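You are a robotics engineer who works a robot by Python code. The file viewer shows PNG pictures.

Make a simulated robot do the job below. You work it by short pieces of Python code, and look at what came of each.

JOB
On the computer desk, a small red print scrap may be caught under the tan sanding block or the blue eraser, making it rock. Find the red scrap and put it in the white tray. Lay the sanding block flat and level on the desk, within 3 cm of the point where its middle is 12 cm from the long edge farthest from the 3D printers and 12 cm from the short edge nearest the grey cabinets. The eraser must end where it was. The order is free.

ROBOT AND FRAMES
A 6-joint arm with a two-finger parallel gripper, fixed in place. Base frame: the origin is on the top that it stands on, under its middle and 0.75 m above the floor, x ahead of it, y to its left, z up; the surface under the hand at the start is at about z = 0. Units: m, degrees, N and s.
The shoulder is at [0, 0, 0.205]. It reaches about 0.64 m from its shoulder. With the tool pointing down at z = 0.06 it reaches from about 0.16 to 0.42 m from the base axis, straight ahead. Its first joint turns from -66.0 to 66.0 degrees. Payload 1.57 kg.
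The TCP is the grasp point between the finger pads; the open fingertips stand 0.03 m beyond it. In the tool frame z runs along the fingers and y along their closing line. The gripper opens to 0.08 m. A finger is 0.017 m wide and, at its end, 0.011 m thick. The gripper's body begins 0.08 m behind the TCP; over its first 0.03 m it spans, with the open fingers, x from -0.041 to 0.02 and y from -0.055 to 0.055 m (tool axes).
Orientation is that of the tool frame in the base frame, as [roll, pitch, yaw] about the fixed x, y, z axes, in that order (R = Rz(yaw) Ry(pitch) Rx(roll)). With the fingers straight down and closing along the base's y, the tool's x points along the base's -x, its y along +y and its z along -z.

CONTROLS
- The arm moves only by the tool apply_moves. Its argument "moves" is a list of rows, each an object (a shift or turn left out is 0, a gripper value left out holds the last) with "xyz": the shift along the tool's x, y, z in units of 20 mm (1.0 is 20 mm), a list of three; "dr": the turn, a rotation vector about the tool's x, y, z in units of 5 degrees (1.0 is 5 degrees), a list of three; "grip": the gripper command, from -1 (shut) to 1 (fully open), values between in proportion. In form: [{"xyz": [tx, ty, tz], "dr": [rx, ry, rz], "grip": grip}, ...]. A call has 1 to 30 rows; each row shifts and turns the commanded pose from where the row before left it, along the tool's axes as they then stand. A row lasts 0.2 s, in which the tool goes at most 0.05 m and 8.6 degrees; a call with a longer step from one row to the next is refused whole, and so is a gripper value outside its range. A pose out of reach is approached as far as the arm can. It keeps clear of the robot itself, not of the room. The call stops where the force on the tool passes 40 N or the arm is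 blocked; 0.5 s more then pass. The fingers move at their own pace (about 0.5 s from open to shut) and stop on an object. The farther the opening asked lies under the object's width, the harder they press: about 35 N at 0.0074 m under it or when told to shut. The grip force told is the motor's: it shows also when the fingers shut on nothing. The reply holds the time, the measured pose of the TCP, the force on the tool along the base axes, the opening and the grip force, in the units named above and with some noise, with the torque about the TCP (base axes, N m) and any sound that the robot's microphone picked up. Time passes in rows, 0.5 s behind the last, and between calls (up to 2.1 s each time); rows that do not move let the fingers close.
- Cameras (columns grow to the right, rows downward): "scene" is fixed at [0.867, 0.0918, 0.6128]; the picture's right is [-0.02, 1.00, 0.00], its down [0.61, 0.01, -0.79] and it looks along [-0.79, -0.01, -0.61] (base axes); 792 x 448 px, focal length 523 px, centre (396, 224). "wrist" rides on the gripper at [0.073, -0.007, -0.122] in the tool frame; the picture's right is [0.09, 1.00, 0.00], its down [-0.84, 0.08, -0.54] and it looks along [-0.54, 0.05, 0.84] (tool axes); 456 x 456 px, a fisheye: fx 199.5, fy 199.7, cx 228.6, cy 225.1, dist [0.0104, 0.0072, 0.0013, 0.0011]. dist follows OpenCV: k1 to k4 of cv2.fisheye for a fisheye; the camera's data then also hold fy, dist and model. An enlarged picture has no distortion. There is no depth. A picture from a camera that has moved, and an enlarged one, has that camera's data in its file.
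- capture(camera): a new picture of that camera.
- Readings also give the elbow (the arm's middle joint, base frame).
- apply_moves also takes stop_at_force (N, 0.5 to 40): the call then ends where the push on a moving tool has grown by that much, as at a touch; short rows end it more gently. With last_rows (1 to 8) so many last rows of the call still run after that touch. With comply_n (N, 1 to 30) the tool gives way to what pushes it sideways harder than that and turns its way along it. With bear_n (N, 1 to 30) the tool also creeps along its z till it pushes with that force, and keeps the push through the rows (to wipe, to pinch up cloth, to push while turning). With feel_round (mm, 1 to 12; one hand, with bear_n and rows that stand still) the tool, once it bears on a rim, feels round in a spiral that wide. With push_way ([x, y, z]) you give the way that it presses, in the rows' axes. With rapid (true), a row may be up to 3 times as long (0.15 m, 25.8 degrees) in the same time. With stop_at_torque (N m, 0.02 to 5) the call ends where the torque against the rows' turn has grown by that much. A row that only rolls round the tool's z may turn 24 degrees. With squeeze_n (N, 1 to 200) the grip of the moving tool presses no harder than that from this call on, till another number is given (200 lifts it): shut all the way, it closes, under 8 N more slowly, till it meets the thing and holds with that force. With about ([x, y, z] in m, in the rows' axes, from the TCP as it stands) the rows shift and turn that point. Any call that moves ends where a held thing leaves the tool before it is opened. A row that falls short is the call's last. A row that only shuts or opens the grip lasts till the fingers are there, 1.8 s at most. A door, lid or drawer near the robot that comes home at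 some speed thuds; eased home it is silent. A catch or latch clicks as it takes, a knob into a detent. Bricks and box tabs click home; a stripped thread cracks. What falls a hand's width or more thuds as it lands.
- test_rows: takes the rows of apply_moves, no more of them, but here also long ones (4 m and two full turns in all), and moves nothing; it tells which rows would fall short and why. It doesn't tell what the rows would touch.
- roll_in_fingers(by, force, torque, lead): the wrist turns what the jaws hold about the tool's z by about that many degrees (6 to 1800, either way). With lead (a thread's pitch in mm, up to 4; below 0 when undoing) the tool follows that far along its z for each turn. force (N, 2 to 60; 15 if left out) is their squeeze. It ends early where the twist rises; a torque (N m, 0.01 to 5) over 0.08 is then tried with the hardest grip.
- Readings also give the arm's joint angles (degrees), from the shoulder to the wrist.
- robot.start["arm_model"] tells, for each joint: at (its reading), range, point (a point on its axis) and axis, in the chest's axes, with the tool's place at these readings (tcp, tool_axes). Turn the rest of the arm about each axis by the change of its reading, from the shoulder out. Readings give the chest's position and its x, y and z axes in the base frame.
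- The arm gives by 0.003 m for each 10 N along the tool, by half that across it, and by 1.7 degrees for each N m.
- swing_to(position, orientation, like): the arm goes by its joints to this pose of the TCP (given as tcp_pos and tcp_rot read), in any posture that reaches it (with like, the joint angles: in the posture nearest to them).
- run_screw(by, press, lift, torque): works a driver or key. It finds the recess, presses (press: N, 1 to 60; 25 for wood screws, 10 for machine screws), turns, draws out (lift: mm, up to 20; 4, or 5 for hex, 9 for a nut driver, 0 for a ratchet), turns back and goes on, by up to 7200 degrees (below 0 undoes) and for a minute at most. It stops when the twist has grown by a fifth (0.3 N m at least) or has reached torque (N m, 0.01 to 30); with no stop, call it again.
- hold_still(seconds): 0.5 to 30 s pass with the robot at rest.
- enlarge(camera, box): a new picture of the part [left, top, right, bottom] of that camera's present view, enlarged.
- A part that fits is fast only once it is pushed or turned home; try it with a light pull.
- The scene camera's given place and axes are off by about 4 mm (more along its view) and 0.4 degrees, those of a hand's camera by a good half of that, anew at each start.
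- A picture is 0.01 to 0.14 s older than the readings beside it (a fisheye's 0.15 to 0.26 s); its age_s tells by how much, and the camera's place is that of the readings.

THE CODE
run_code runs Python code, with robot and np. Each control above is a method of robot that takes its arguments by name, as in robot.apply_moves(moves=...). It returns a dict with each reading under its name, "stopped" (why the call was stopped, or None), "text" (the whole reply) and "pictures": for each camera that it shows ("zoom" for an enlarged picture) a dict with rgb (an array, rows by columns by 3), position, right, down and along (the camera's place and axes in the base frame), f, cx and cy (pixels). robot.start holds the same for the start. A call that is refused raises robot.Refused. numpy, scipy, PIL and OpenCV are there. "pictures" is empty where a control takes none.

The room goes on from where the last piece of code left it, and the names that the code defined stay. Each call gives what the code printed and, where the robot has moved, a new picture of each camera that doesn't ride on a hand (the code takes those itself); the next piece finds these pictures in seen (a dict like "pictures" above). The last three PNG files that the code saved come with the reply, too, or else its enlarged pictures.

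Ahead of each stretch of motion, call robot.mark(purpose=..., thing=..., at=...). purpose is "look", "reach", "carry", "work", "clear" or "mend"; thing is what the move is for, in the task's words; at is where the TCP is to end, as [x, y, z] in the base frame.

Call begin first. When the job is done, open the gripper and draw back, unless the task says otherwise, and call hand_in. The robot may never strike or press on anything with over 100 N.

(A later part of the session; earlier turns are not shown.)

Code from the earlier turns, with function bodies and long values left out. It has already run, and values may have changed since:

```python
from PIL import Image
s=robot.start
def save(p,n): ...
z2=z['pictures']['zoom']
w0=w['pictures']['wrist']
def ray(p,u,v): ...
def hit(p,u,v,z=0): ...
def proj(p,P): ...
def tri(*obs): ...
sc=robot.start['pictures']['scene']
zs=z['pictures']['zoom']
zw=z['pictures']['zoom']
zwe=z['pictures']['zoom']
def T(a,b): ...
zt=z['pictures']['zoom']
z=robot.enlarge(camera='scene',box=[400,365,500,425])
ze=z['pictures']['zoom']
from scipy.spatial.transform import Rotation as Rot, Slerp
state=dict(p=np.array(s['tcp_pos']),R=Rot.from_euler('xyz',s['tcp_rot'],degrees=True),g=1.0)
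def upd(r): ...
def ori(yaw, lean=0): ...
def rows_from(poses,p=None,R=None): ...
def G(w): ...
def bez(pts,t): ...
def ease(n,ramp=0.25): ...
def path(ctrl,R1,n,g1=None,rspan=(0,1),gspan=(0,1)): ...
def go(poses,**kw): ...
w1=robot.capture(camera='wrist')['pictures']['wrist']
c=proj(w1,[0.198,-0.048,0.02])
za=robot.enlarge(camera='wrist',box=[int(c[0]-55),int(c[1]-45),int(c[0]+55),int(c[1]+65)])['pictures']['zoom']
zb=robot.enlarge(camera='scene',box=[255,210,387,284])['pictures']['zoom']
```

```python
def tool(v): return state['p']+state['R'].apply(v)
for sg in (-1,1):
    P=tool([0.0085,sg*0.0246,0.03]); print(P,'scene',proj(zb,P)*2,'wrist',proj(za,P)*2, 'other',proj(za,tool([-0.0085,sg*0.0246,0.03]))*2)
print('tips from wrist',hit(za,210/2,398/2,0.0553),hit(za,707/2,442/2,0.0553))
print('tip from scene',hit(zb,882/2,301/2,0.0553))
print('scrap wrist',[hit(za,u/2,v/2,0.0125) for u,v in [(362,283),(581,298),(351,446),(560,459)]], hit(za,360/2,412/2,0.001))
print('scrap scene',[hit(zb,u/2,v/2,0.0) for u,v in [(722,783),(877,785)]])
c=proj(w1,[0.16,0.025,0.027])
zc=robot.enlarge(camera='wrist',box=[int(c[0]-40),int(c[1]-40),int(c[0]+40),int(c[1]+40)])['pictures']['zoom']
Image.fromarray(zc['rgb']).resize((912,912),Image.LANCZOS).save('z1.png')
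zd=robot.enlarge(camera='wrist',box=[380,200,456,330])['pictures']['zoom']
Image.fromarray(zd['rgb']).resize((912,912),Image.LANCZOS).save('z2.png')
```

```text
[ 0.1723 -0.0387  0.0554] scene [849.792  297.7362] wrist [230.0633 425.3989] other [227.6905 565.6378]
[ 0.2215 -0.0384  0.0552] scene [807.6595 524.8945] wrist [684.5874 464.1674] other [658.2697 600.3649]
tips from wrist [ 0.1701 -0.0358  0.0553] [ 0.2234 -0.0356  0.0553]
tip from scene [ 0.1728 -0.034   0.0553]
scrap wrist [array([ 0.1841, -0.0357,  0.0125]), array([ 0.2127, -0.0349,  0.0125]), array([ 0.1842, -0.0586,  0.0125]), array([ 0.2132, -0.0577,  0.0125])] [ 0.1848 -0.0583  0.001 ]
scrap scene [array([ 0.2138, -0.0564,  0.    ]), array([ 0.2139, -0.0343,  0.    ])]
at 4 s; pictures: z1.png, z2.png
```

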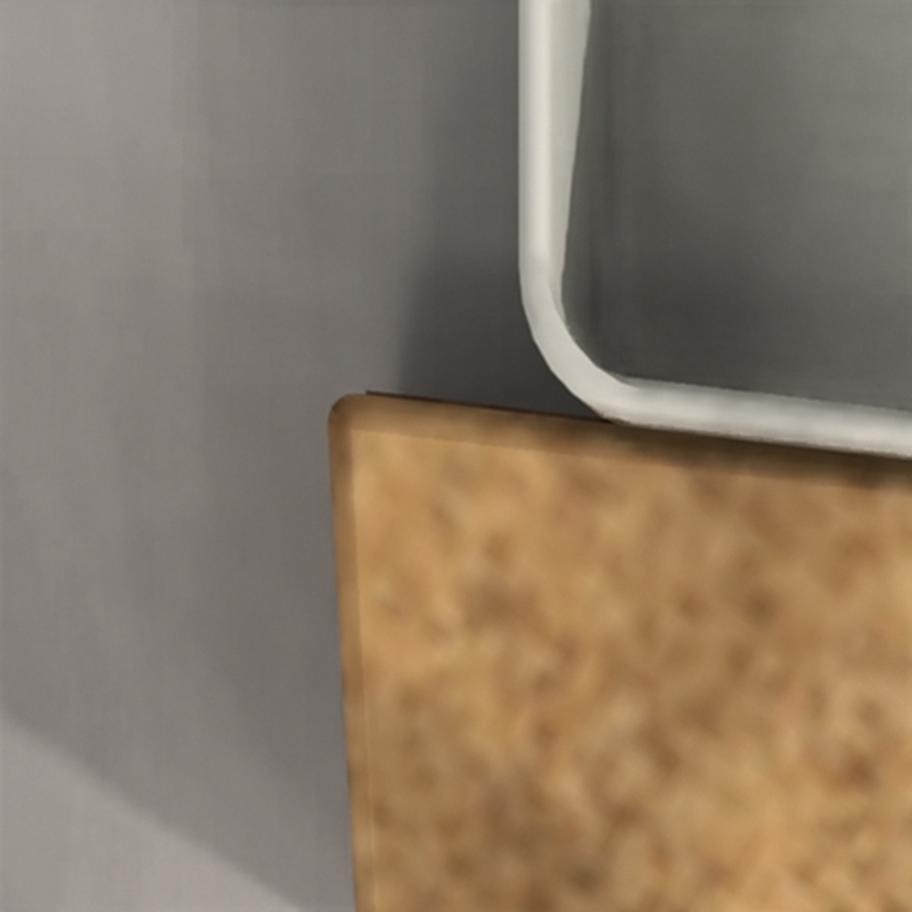

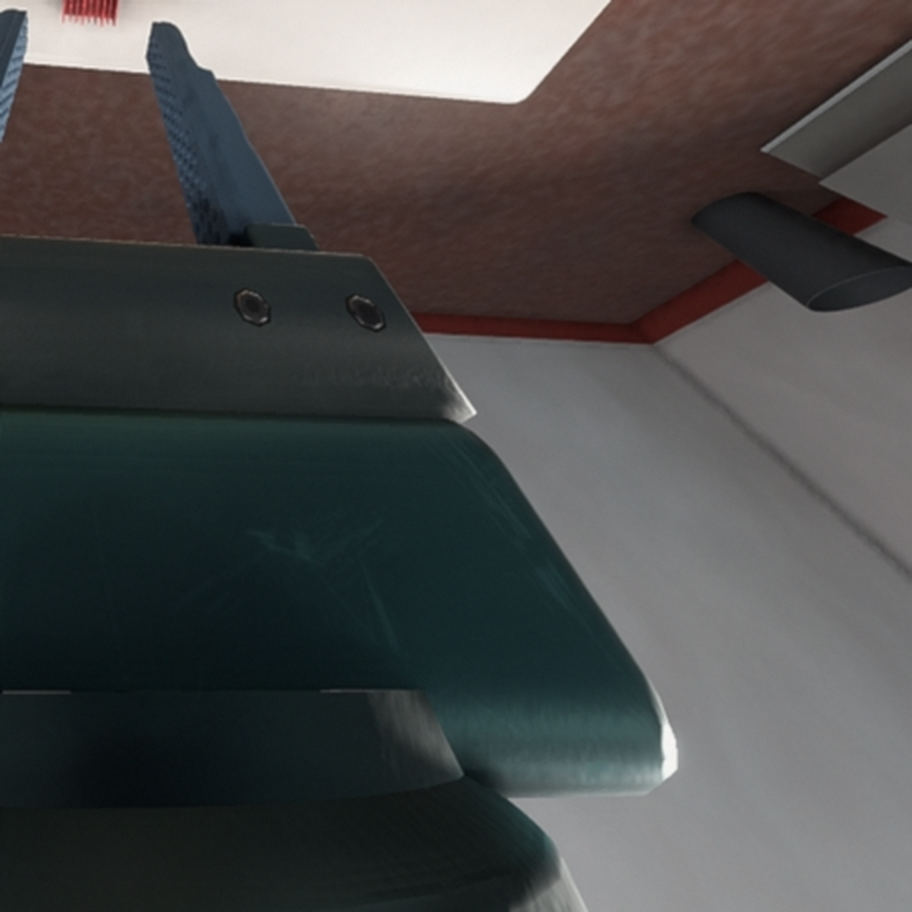

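```python
print('block end',hit(zc,329/2,425/2,0.024),hit(zc,355/2,880/2,0.024),'side',hit(zc,450/2,402/2,0.024))
print('tray',hit(zc,519/2,200/2,0.031),hit(zc,800/2,446/2,0.031))
robot.mark(purpose='reach',thing='red print scrap',at=[0.1987,-0.048,0.033])
r=go(path([[0.1987,-0.048,0.033]],ori(90),5))
r=go([(state['p'],state['R'],-1)],squeeze_n=12)
zb=robot.enlarge(camera='scene',box=[255,210,387,284])['pictures']['zoom']; save(zb,'z2.png')
za=robot.enlarge(camera='wrist',box=[170,140,290,260])['pictures']['zoom']; save(za,'z1.png')
```

```text
block end [0.1415 0.0335 0.024 ] [ 0.1415 -0.0107  0.024 ] side [0.154  0.0366 0.024 ]
tray [0.1621 0.052  0.031 ] [0.19   0.0361 0.031 ]
time: 5.3
tcp_pos: [0.2004, -0.0461, 0.0327]
tcp_rot: [179.7, -0.1, 89.8]
contact_force: [0.6, -0.1, -0.4]
torque: [-0.02, 0.01, -0.01]
grip_width: 0.0492
grasp_force: 0.1
joint angles: [1.9, 19.0, 0.0, 135.4, 0.2, 25.3, 88.1]
elbow: [0.0955, -0.0043, 0.4124]
joints allow a turn about the tool's z of: [80.0, -260.0]
chest position: [0.0008, 0.0002, 0.2055]
chest axes: [[1.0, 0.0, 0.0], [0.0, 1.0, 0.0], [0.0, 0.0, 1.0]]
time: 7.1
tcp_pos: [0.2003, -0.0461, 0.0326]
tcp_rot: [179.7, -0.1, 89.8]
contact_force: [0.7, -0.2, -0.1]
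mean force: [-0.01, 0.04, -0.01]
torque: [0.04, -0.02, 0.03]
grip_width: 0.0274
grasp_force: 9.4
joint angles: [2.0, 19.0, 0.0, 135.4, 0.2, 25.2, 88.1]
elbow: [0.0955, -0.0043, 0.4124]
joints allow a turn about the tool's z of: [80.0, -260.0]
chest position: [0.0008, 0.0002, 0.2055]
chest axes: [[1.0, 0.0, 0.0], [0.0, 1.0, 0.0], [0.0, 0.0, 1.0]]
at 7 s; pictures: scene, z2.png, z1.png
```

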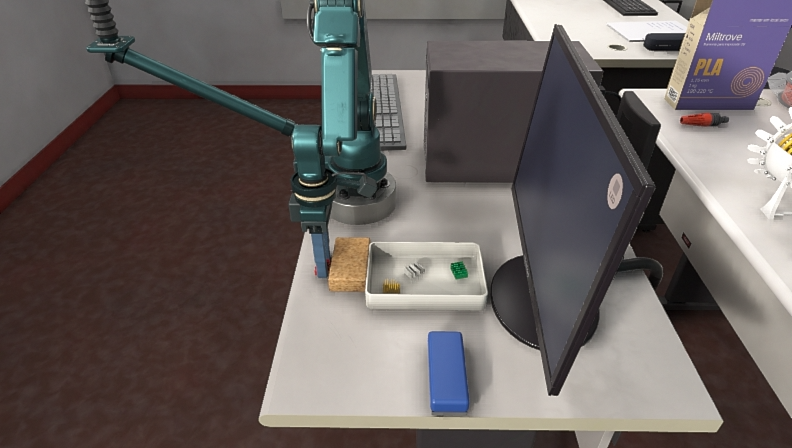

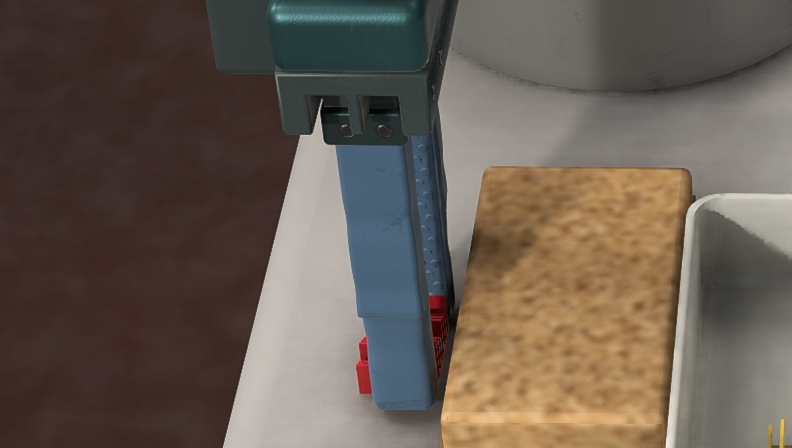

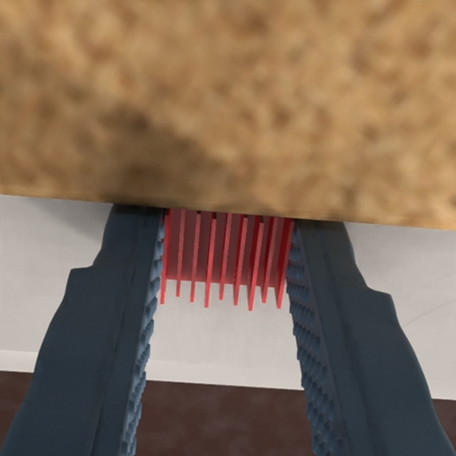

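```python
robot.mark(purpose='carry',thing='red print scrap',at=[0.255,0.145,0.036])
ps=path([[0.2,-0.05,0.10],[0.2,-0.045,0.125],[0.255,0.14,0.125],[0.255,0.145,0.10],[0.255,0.145,0.046]],ori(180),22,rspan=(0.13,0.9))
print(max(np.linalg.norm(x['dr']) for x in rows_from(ps))*5)
try:
    r=go(ps)
except robot.Refused as e: print(e)
zb=robot.enlarge(camera='scene',box=[360,235,500,315])['pictures']['zoom']; save(zb,'z2.png')
w2=robot.capture(camera='wrist')['pictures']['wrist']
Image.fromarray(w2['rgb']).resize((912,912),Image.LANCZOS).save('w.png')
```

```text
6.676587461765254
time: 12.1
tcp_pos: [0.2575, 0.1431, 0.0467]
tcp_rot: [-179.8, 0.0, 179.7]
contact_force: [-0.6, 0.1, -0.1]
torque: [0.01, 0.01, -0.01]
grip_width: 0.0274
grasp_force: 9.6
joint angles: [-37.3, 32.5, 0.0, 104.0, -0.3, 43.7, 37.7]
elbow: [0.1116, 0.0867, 0.3831]
joints allow a turn about the tool's z of: [130.0, -210.0]
chest position: [0.0008, 0.0002, 0.2055]
chest axes: [[1.0, 0.0, 0.0], [0.0, 1.0, 0.0], [0.0, 0.0, 1.0]]
at 12 s; pictures: scene, z2.png, w.png
```

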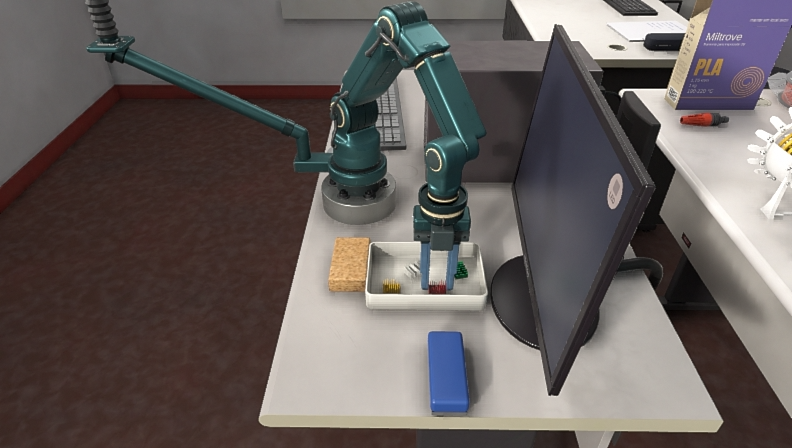

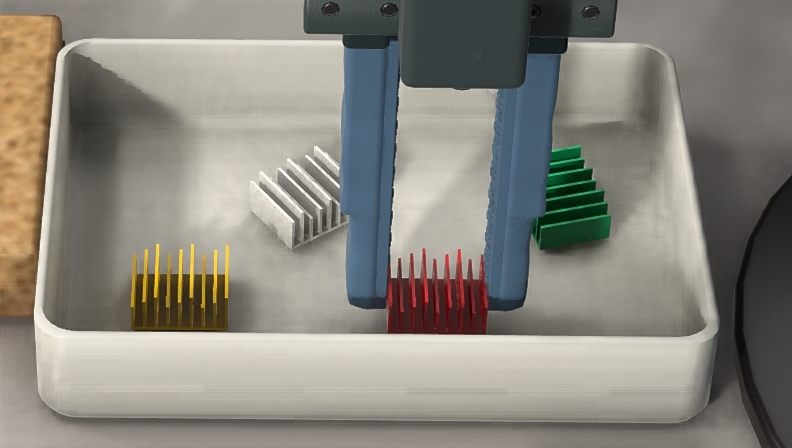

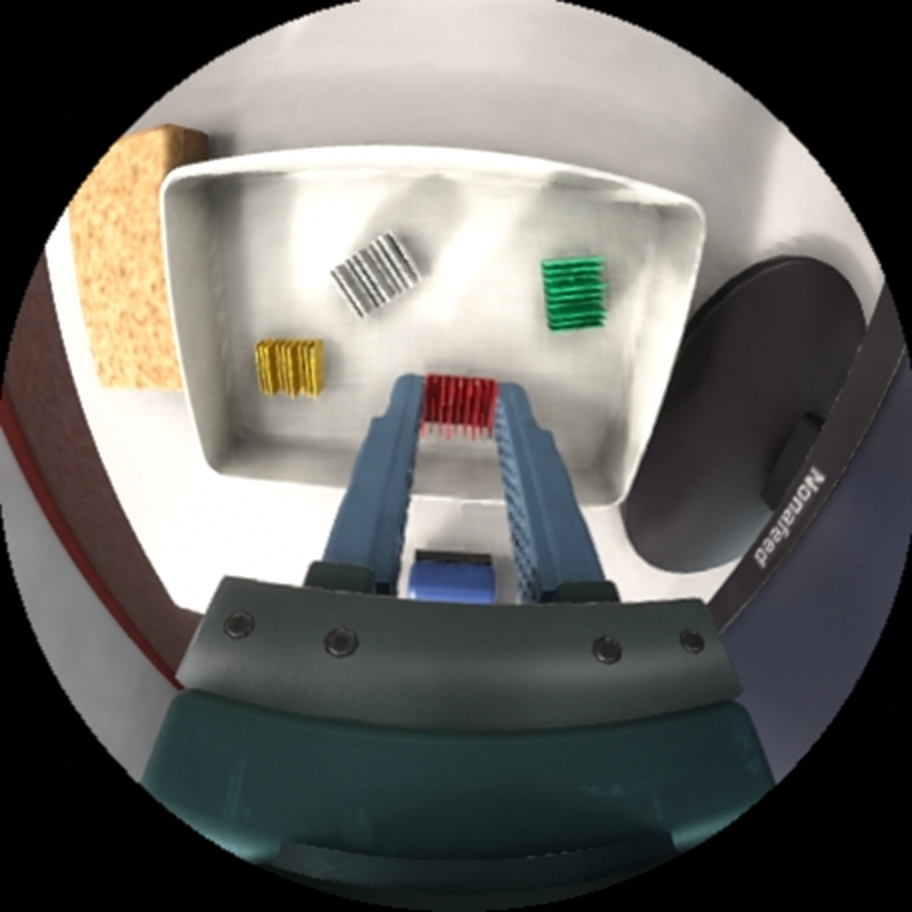

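```python
p=state['p'].copy()
r=go([([p[0],p[1],z],state['R']) for z in (0.0425,0.039,0.037,0.0357,0.0347)],stop_at_force=2.5)
```

```text
time: 13.6
tcp_pos: [0.2553, 0.1433, 0.0386]
tcp_rot: [-179.9, 0.0, 179.7]
contact_force: [0.2, -0.3, 0.6]
torque: [-0.03, -0.02, -0.01]
grip_width: 0.0274
grasp_force: 9.7
joint angles: [-37.5, 33.6, 0.0, 105.0, -0.2, 41.5, 37.9]
elbow: [0.1173, 0.089, 0.3796]
joints allow a turn about the tool's z of: [130.0, -210.0]
chest position: [0.0008, 0.0002, 0.2055]
chest axes: [[1.0, 0.0, 0.0], [0.0, 1.0, 0.0], [0.0, 0.0, 1.0]]
stopped in row 5: the force on the tool changed by as much as was asked; the commanded pose now lies on the row's line, as far along as the tool got
at 14 s; pictures: scene
```

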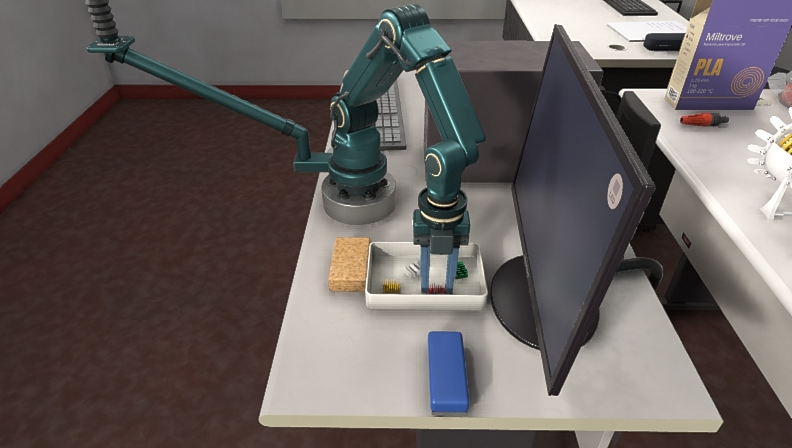

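```python
robot.mark(purpose='clear',thing='red print scrap',at=state['p'].tolist())
r=go([(state['p'],state['R'],G(0.044))])
robot.mark(purpose='reach',thing='tan sanding block',at=[0.150,0.001,0.035])
ps=path([[0.255,0.143,0.115],[0.24,0.125,0.125],[0.150,0.002,0.125],[0.150,0.002,0.072]],ori(180,6),14,g1=1.0,rspan=(0.15,0.8),gspan=(0.2,0.7))
r=go(ps)
w3=robot.capture(camera='wrist')['pictures']['wrist']
Image.fromarray(w3['rgb']).resize((912,912),Image.LANCZOS).save('w.png')
za=robot.enlarge(camera='wrist',box=[155,115,305,265])['pictures']['zoom']
Image.fromarray(za['rgb']).resize((1368,1368),Image.LANCZOS).save('z1.png')
zb=robot.enlarge(camera='scene',box=[290,195,422,269])['pictures']['zoom']
Image.fromarray(zb['rgb']).resize((1584,896),Image.LANCZOS).save('z2.png')
```

```text
time: 14.1
tcp_pos: [0.2553, 0.1433, 0.0385]
tcp_rot: [-179.9, 0.0, 179.7]
contact_force: [0.8, -0.5, -0.2]
mean force: [-0.02, -0.19, 0.1]
torque: [0.02, 0.0, 0.01]
grip_width: 0.0445
grasp_force: 0.1
joint angles: [-37.5, 33.6, 0.0, 105.0, -0.2, 41.5, 37.9]
elbow: [0.1173, 0.089, 0.3796]
joints allow a turn about the tool's z of: [130.0, -210.0]
chest position: [0.0008, 0.0002, 0.2055]
chest axes: [[1.0, 0.0, 0.0], [0.0, 1.0, 0.0], [0.0, 0.0, 1.0]]
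time: 17.4
tcp_pos: [0.1501, 0.0023, 0.0717]
tcp_rot: [-179.8, -6.2, -179.9]
contact_force: [0.0, -0.3, -0.6]
torque: [0.01, -0.02, 0.0]
grip_width: 0.0783
grasp_force: 0.1
joint angles: [-14.4, 4.2, 0.0, 140.8, 2.3, 41.0, 12.4]
elbow: [0.0383, 0.009, 0.4306]
joints allow a turn about the tool's z of: [160.0, -180.0]
chest position: [0.0008, 0.0002, 0.2055]
chest axes: [[1.0, 0.0, 0.0], [0.0, 1.0, 0.0], [0.0, 0.0, 1.0]]
at 17 s; pictures: scene, w.png, z1.png, z2.png
```

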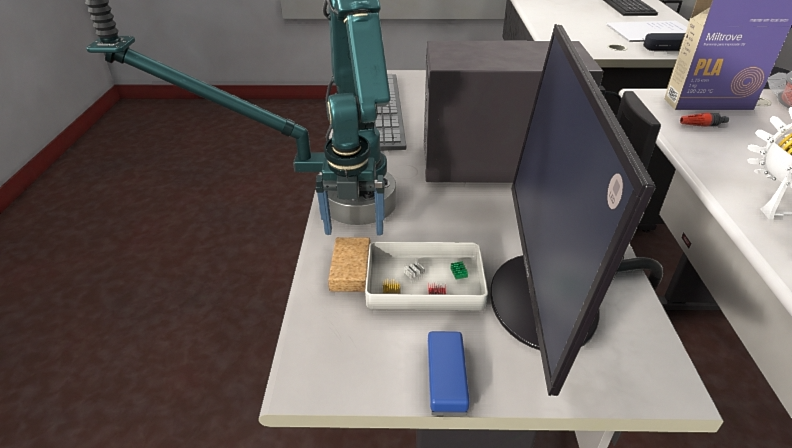

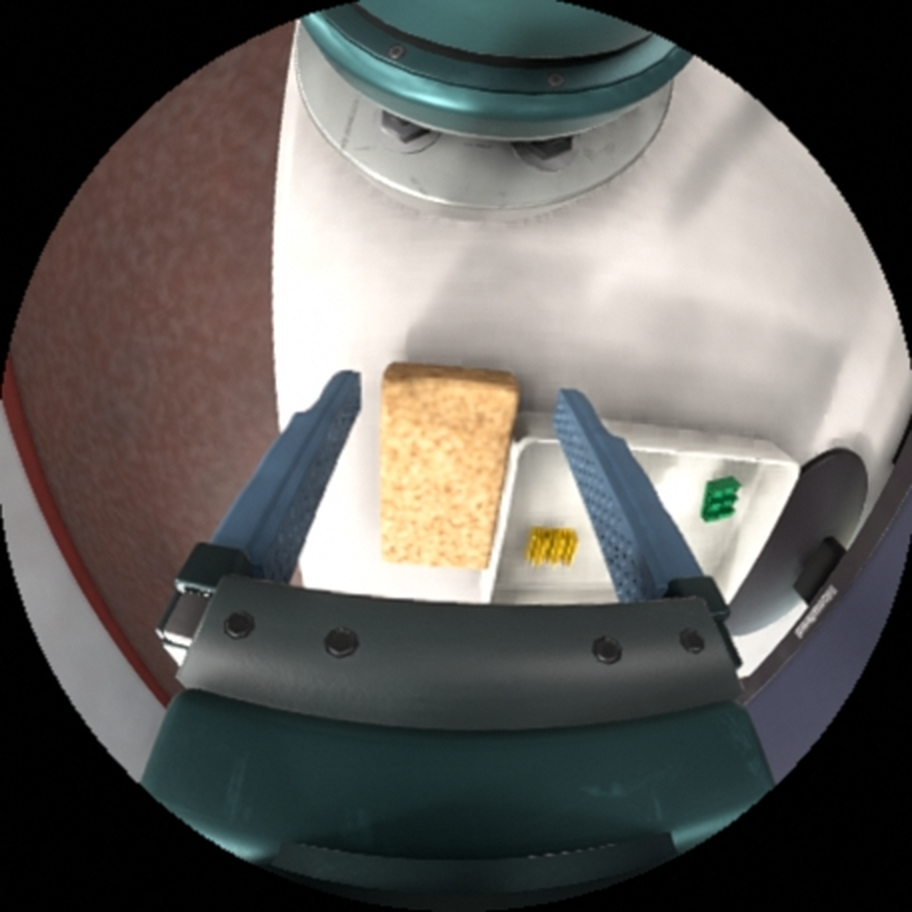

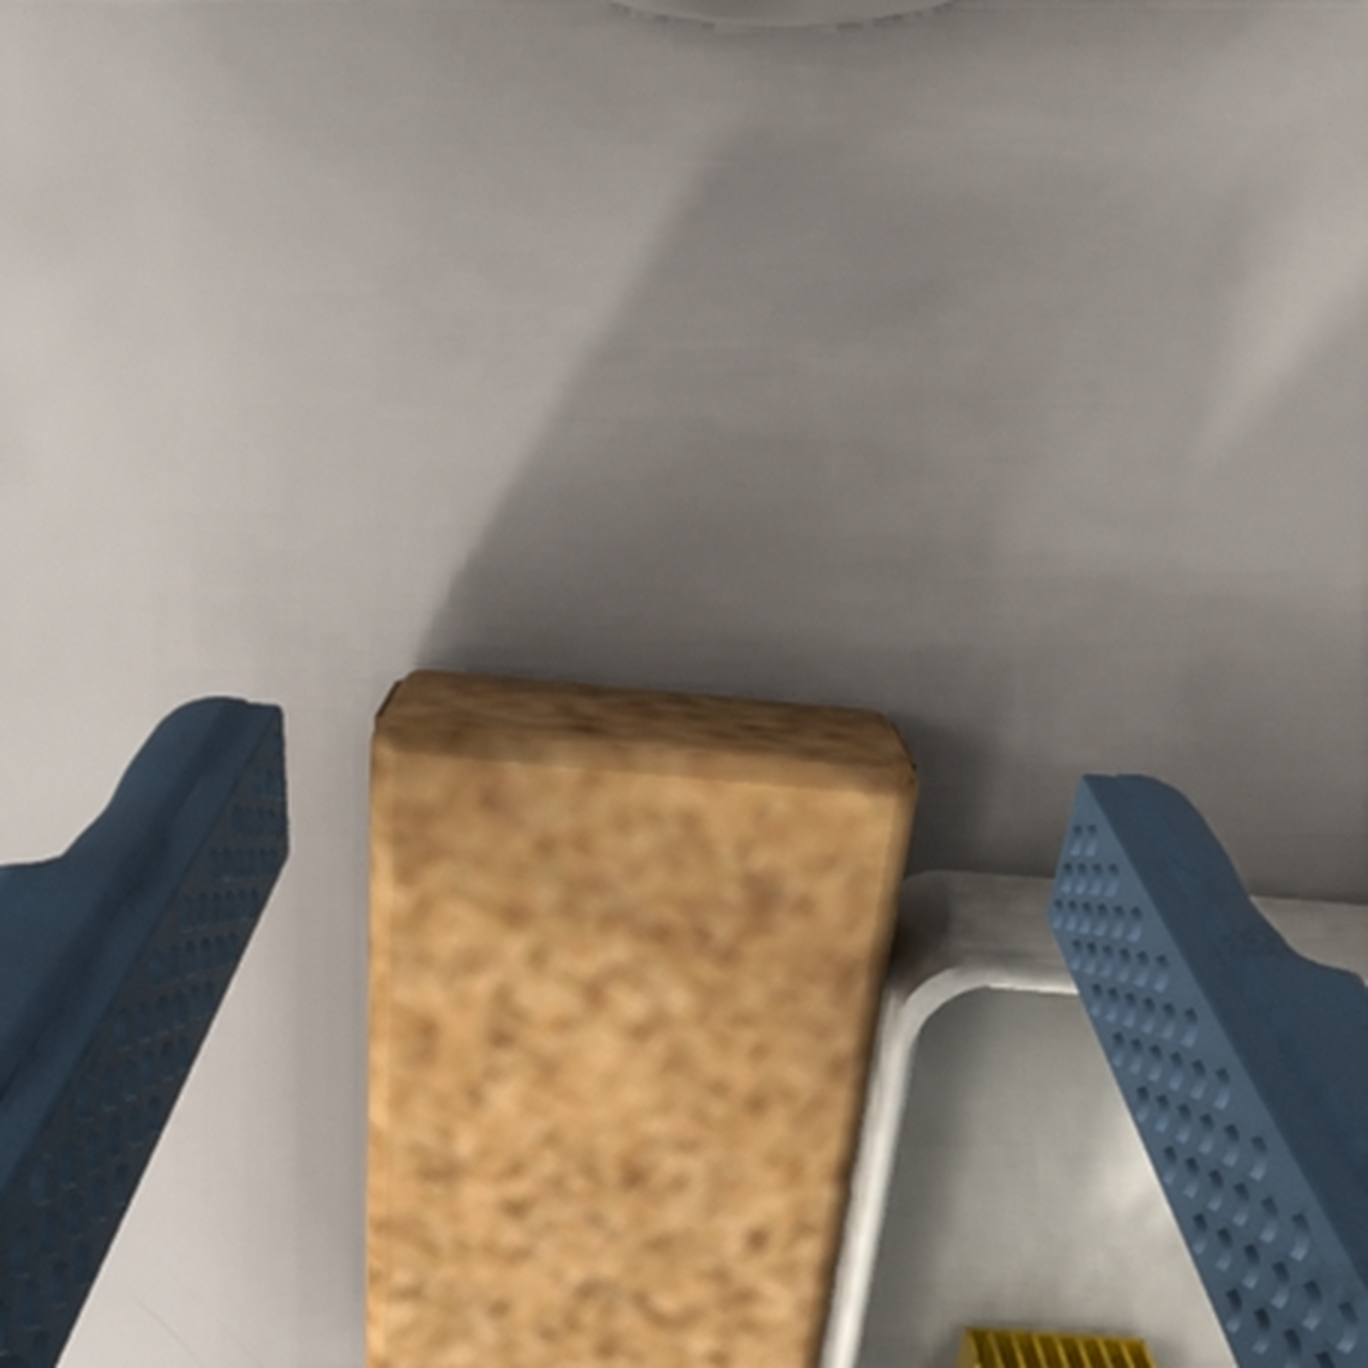

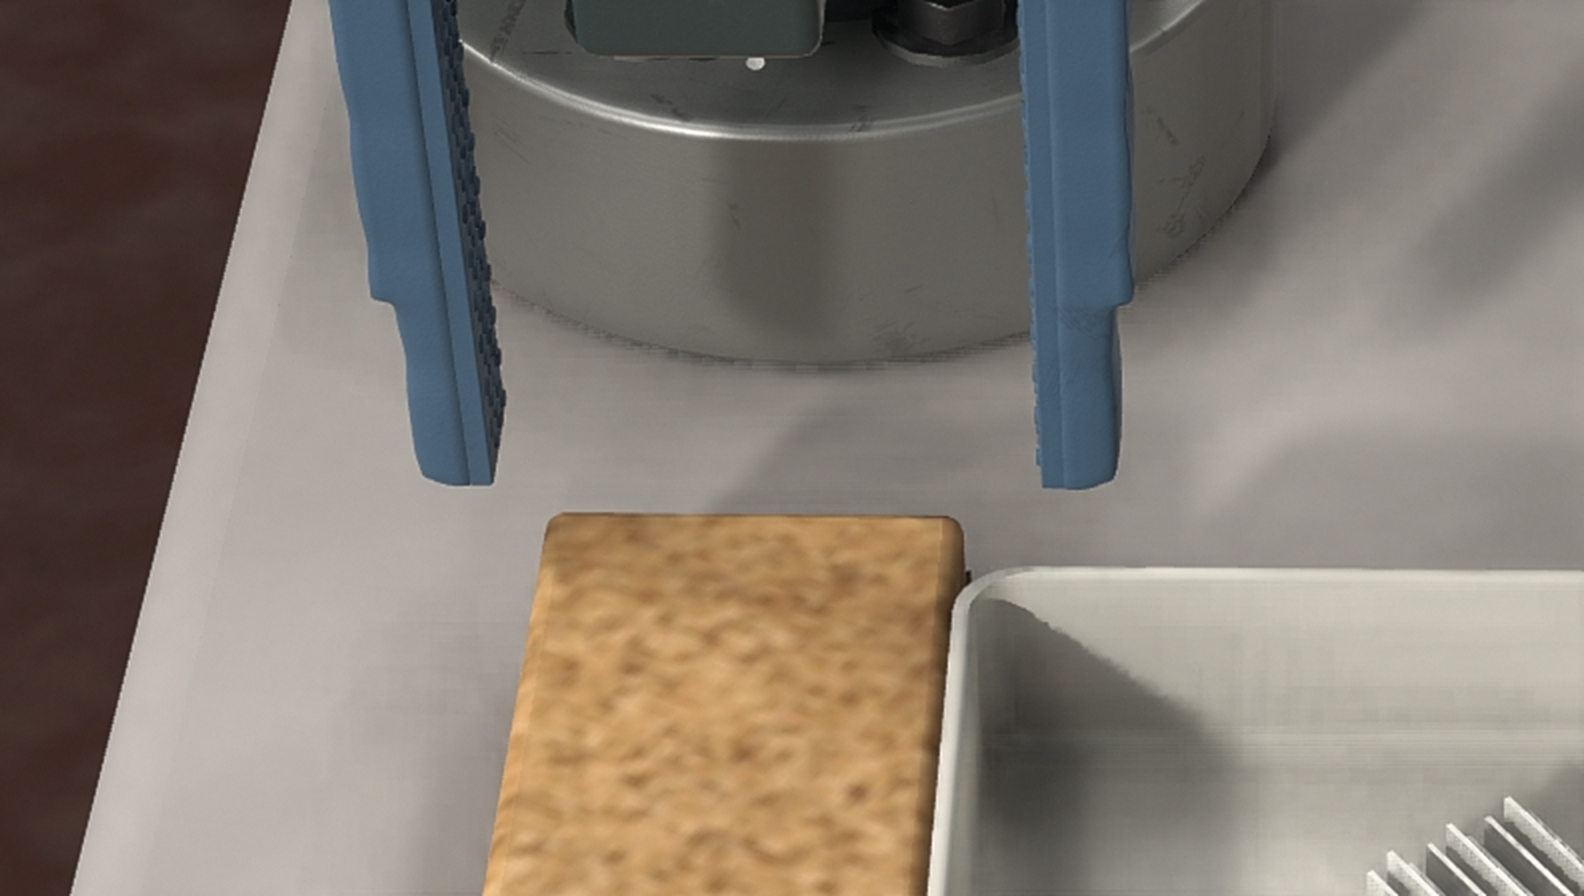

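```python
def T2(a,b): 
    X,e=tri((zb,a[0]/2,a[1]/2),(za,b[0]/3,b[1]/3)); return X,np.round(e,4)
print('L tip +x',T2((492,485),(289,857)),tool([-0.0085,-0.04,0.03]))
print('R tip +x',T2((1043,487),(1050,920)),tool([-0.0085,0.04,0.03]))
print('block TL',T2((553,517),(380,745)),'TR',T2((953,521),(903,790)))
print('tray rim',T2((1030,568),(985,972)))
print('block bottom wrist',hit(za,415/3,671/3,0.001),hit(za,885/3,714/3,0.001),'tray bottom',hit(za,1000/3,875/3,0.001))
print(robot.test_rows(moves=rows_from([([0.1505,0.0,0.035],ori(180,6))]))['text'])
```

```text
L tip +x (array([ 0.154 , -0.0352,  0.0399]), array([0.0021, 0.0021])) [ 0.1554 -0.0378  0.0411]
R tip +x (array([0.154 , 0.0474, 0.0401]), array([0., 0.])) [0.1552 0.0422 0.0408]
block TL (array([ 0.1447, -0.0278,  0.0263]), array([0.0017, 0.0017])) TR (array([0.1448, 0.0323, 0.0258]), array([0.001, 0.001]))
tray rim (array([0.164 , 0.0446, 0.0327]), array([0.0012, 0.0012]))
block bottom wrist [ 0.1426 -0.0291  0.001 ] [0.1426 0.0322 0.001 ] tray bottom [0.1634 0.0514 0.001 ]
every row is in reach
at 17 s; pictures: scene
```

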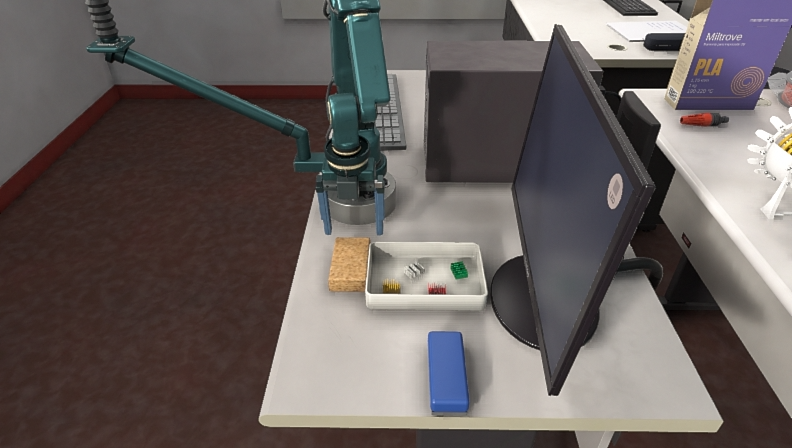

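```python
robot.mark(purpose='reach',thing='tan sanding block',at=[0.152,-0.0022,0.035])
r=go(path([[0.152,-0.0022,0.06],[0.152,-0.0022,0.035]],ori(180,6),5,g1=G(0.075)),stop_at_force=5)
za=robot.enlarge(camera='wrist',box=[155,115,305,265])['pictures']['zoom']
Image.fromarray(za['rgb']).resize((912,912),Image.LANCZOS).save('z1.png')
zb=robot.enlarge(camera='scene',box=[290,205,422,279])['pictures']['zoom']
Image.fromarray(zb['rgb']).resize((1584,896),Image.LANCZOS).save('z2.png')
```

```text
time: 19.4
tcp_pos: [0.1529, -0.0017, 0.0339]
tcp_rot: [-179.9, -5.8, -179.9]
contact_force: [-0.1, 0.8, -0.5]
torque: [0.0, 0.01, 0.02]
grip_width: 0.0753
grasp_force: 0.1
joint angles: [-12.8, 14.2, 0.0, 144.1, 2.7, 27.3, 10.2]
elbow: [0.0782, 0.0171, 0.4189]
joints allow a turn about the tool's z of: [160.0, -180.0]
chest position: [0.0008, 0.0002, 0.2055]
chest axes: [[1.0, 0.0, 0.0], [0.0, 1.0, 0.0], [0.0, 0.0, 1.0]]
at 19 s; pictures: scene, z1.png, z2.png
```

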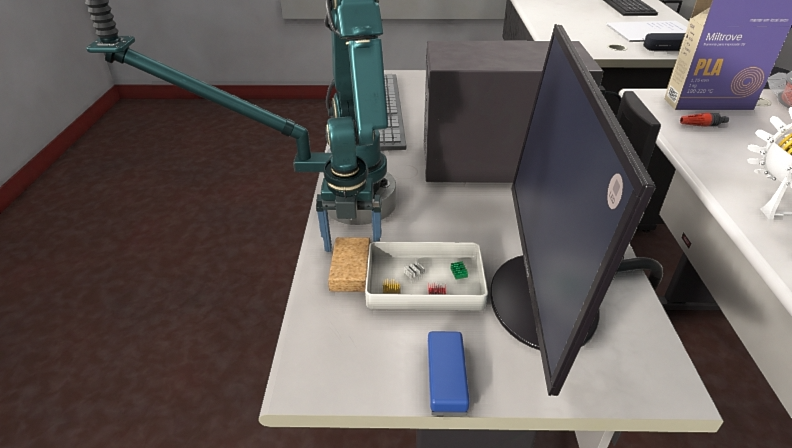

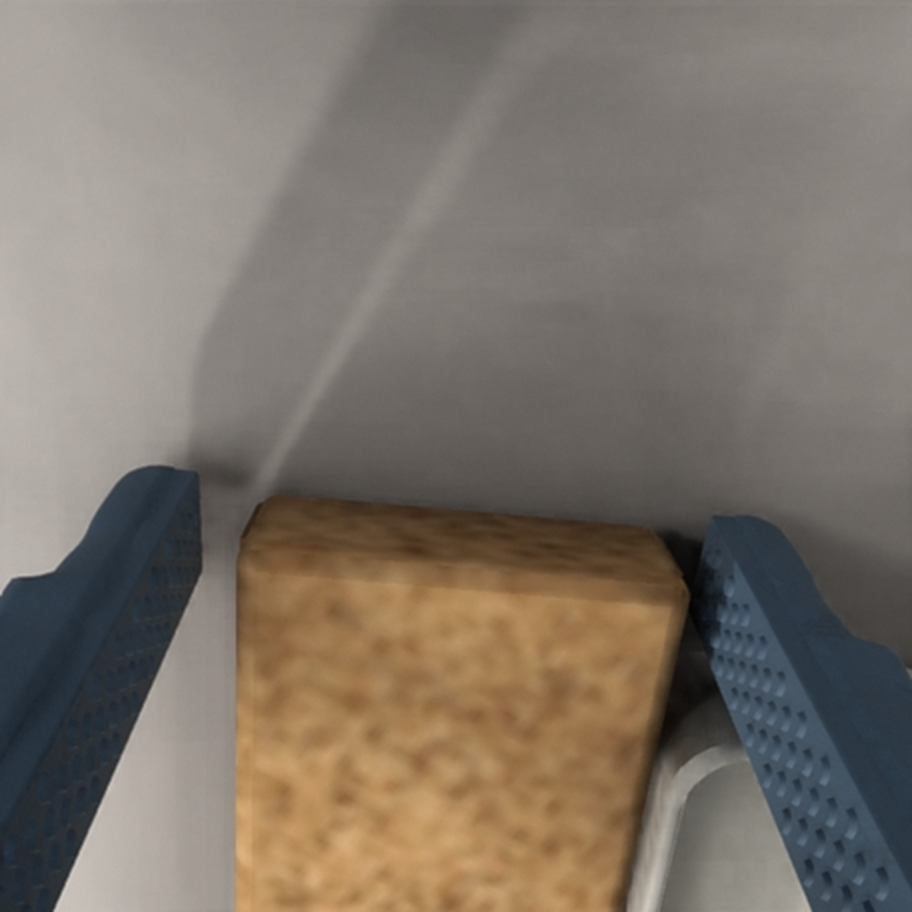

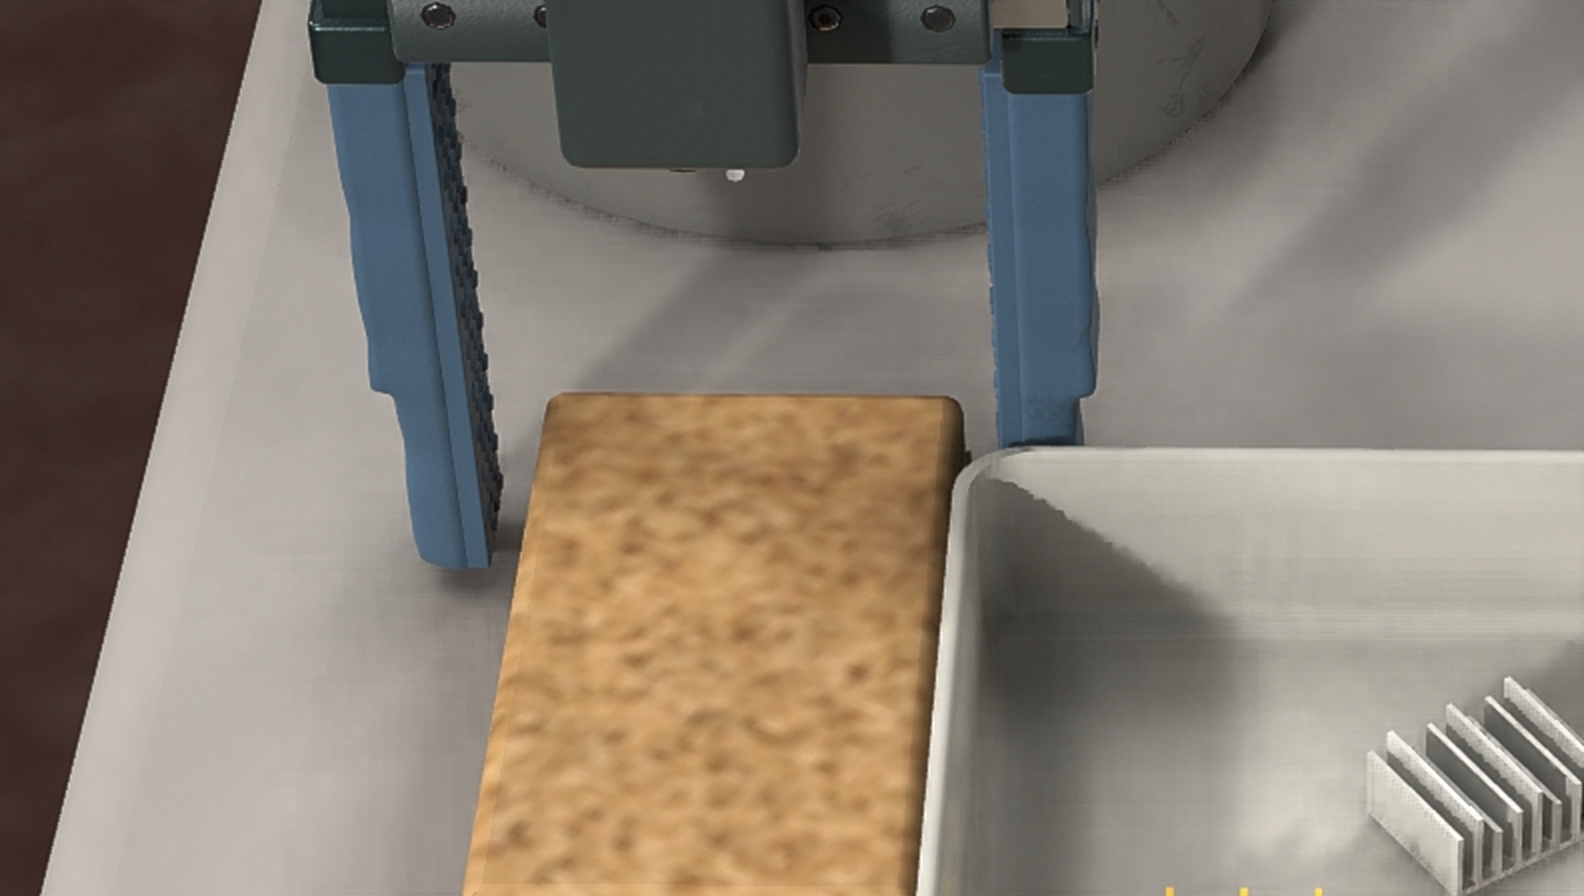

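```python
r=go([(state['p'],state['R'],-1)],squeeze_n=33)
pg=state['p'].copy(); Rg=state['R']
if 0.052<r['grip_width']<0.066:
    robot.mark(purpose='carry',thing='tan sanding block',at=[0.317,0.023,0.034])
    r=go(path([pg+[0,-0.010,0.008],pg+[0.002,-0.010,0.03],pg+[0.02,-0.010,0.045]],Rg,6))
za=robot.enlarge(camera='wrist',box=[155,115,305,265])['pictures']['zoom']
Image.fromarray(za['rgb']).resize((912,912),Image.LANCZOS).save('z1.png')
zb=robot.enlarge(camera='scene',box=[270,190,470,320])['pictures']['zoom']; save(zb,'z2.png')
```

```text
time: 20.3
tcp_pos: [0.1531, -0.0017, 0.0338]
tcp_rot: [-179.9, -5.7, -179.9]
contact_force: [-0.4, 0.2, -0.8]
mean force: [-0.2, 0.13, -0.05]
torque: [-0.01, 0.01, 0.02]
grip_width: 0.0609
grasp_force: 34.9
joint angles: [-12.8, 14.3, 0.0, 144.1, 2.7, 27.2, 10.3]
elbow: [0.0782, 0.0171, 0.4189]
joints allow a turn about the tool's z of: [160.0, -180.0]
chest position: [0.0008, 0.0002, 0.2055]
chest axes: [[1.0, 0.0, 0.0], [0.0, 1.0, 0.0], [0.0, 0.0, 1.0]]
time: 22.1
tcp_pos: [0.1735, -0.0128, 0.0793]
tcp_rot: [-179.9, -5.7, -179.9]
contact_force: [-0.7, 0.1, 0.3]
torque: [-0.01, 0.06, 0.02]
grip_width: 0.0107
grasp_force: 0.1
joint angles: [-8.2, 7.1, 0.0, 133.9, 1.1, 44.8, 7.2]
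elbow: [0.0487, 0.0078, 0.4271]
joints allow a turn about the tool's z of: [160.0, -180.0]
chest position: [0.0008, 0.0002, 0.2055]
chest axes: [[1.0, 0.0, 0.0], [0.0, 1.0, 0.0], [0.0, 0.0, 1.0]]
stopped in row 6: the held thing left the tool; the commanded pose is now the measured one
at 22 s; pictures: scene, z1.png, z2.png
```

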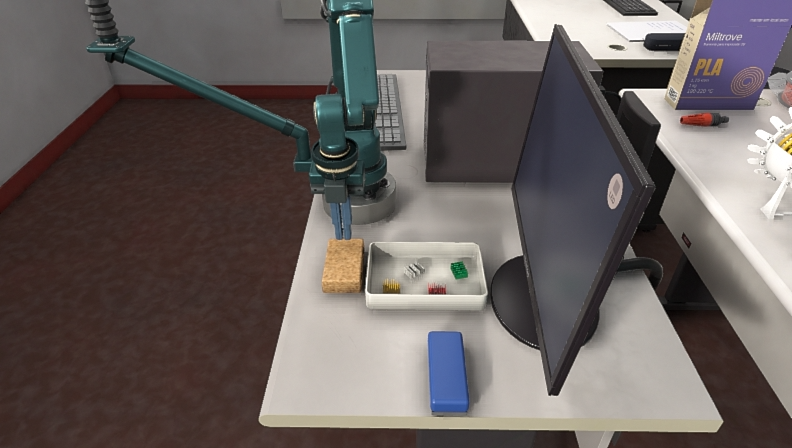

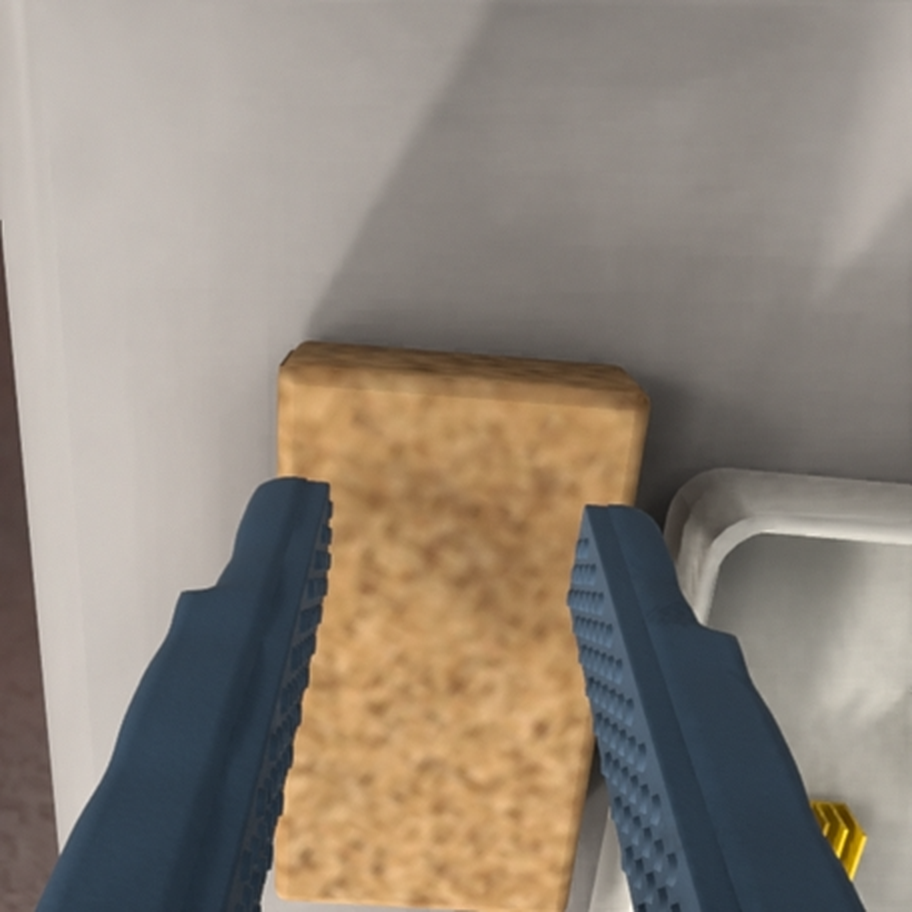

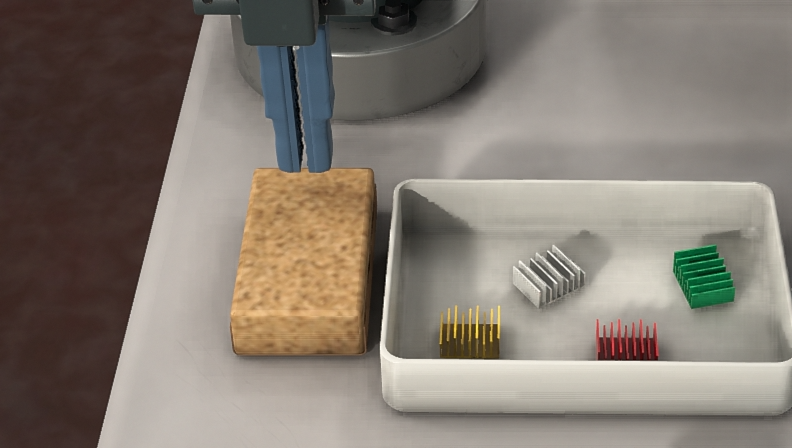

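```python
zb=robot.enlarge(camera='scene',box=[290,228,422,302])['pictures']['zoom']
Image.fromarray(zb['rgb']).resize((1584,896),Image.LANCZOS).save('z2.png')
za=robot.enlarge(camera='wrist',box=[155,135,305,285])['pictures']['zoom']
Image.fromarray(za['rgb']).resize((1368,1368),Image.LANCZOS).save('z1.png')
```

```text
at 22 s; pictures: z2.png, z1.png
```

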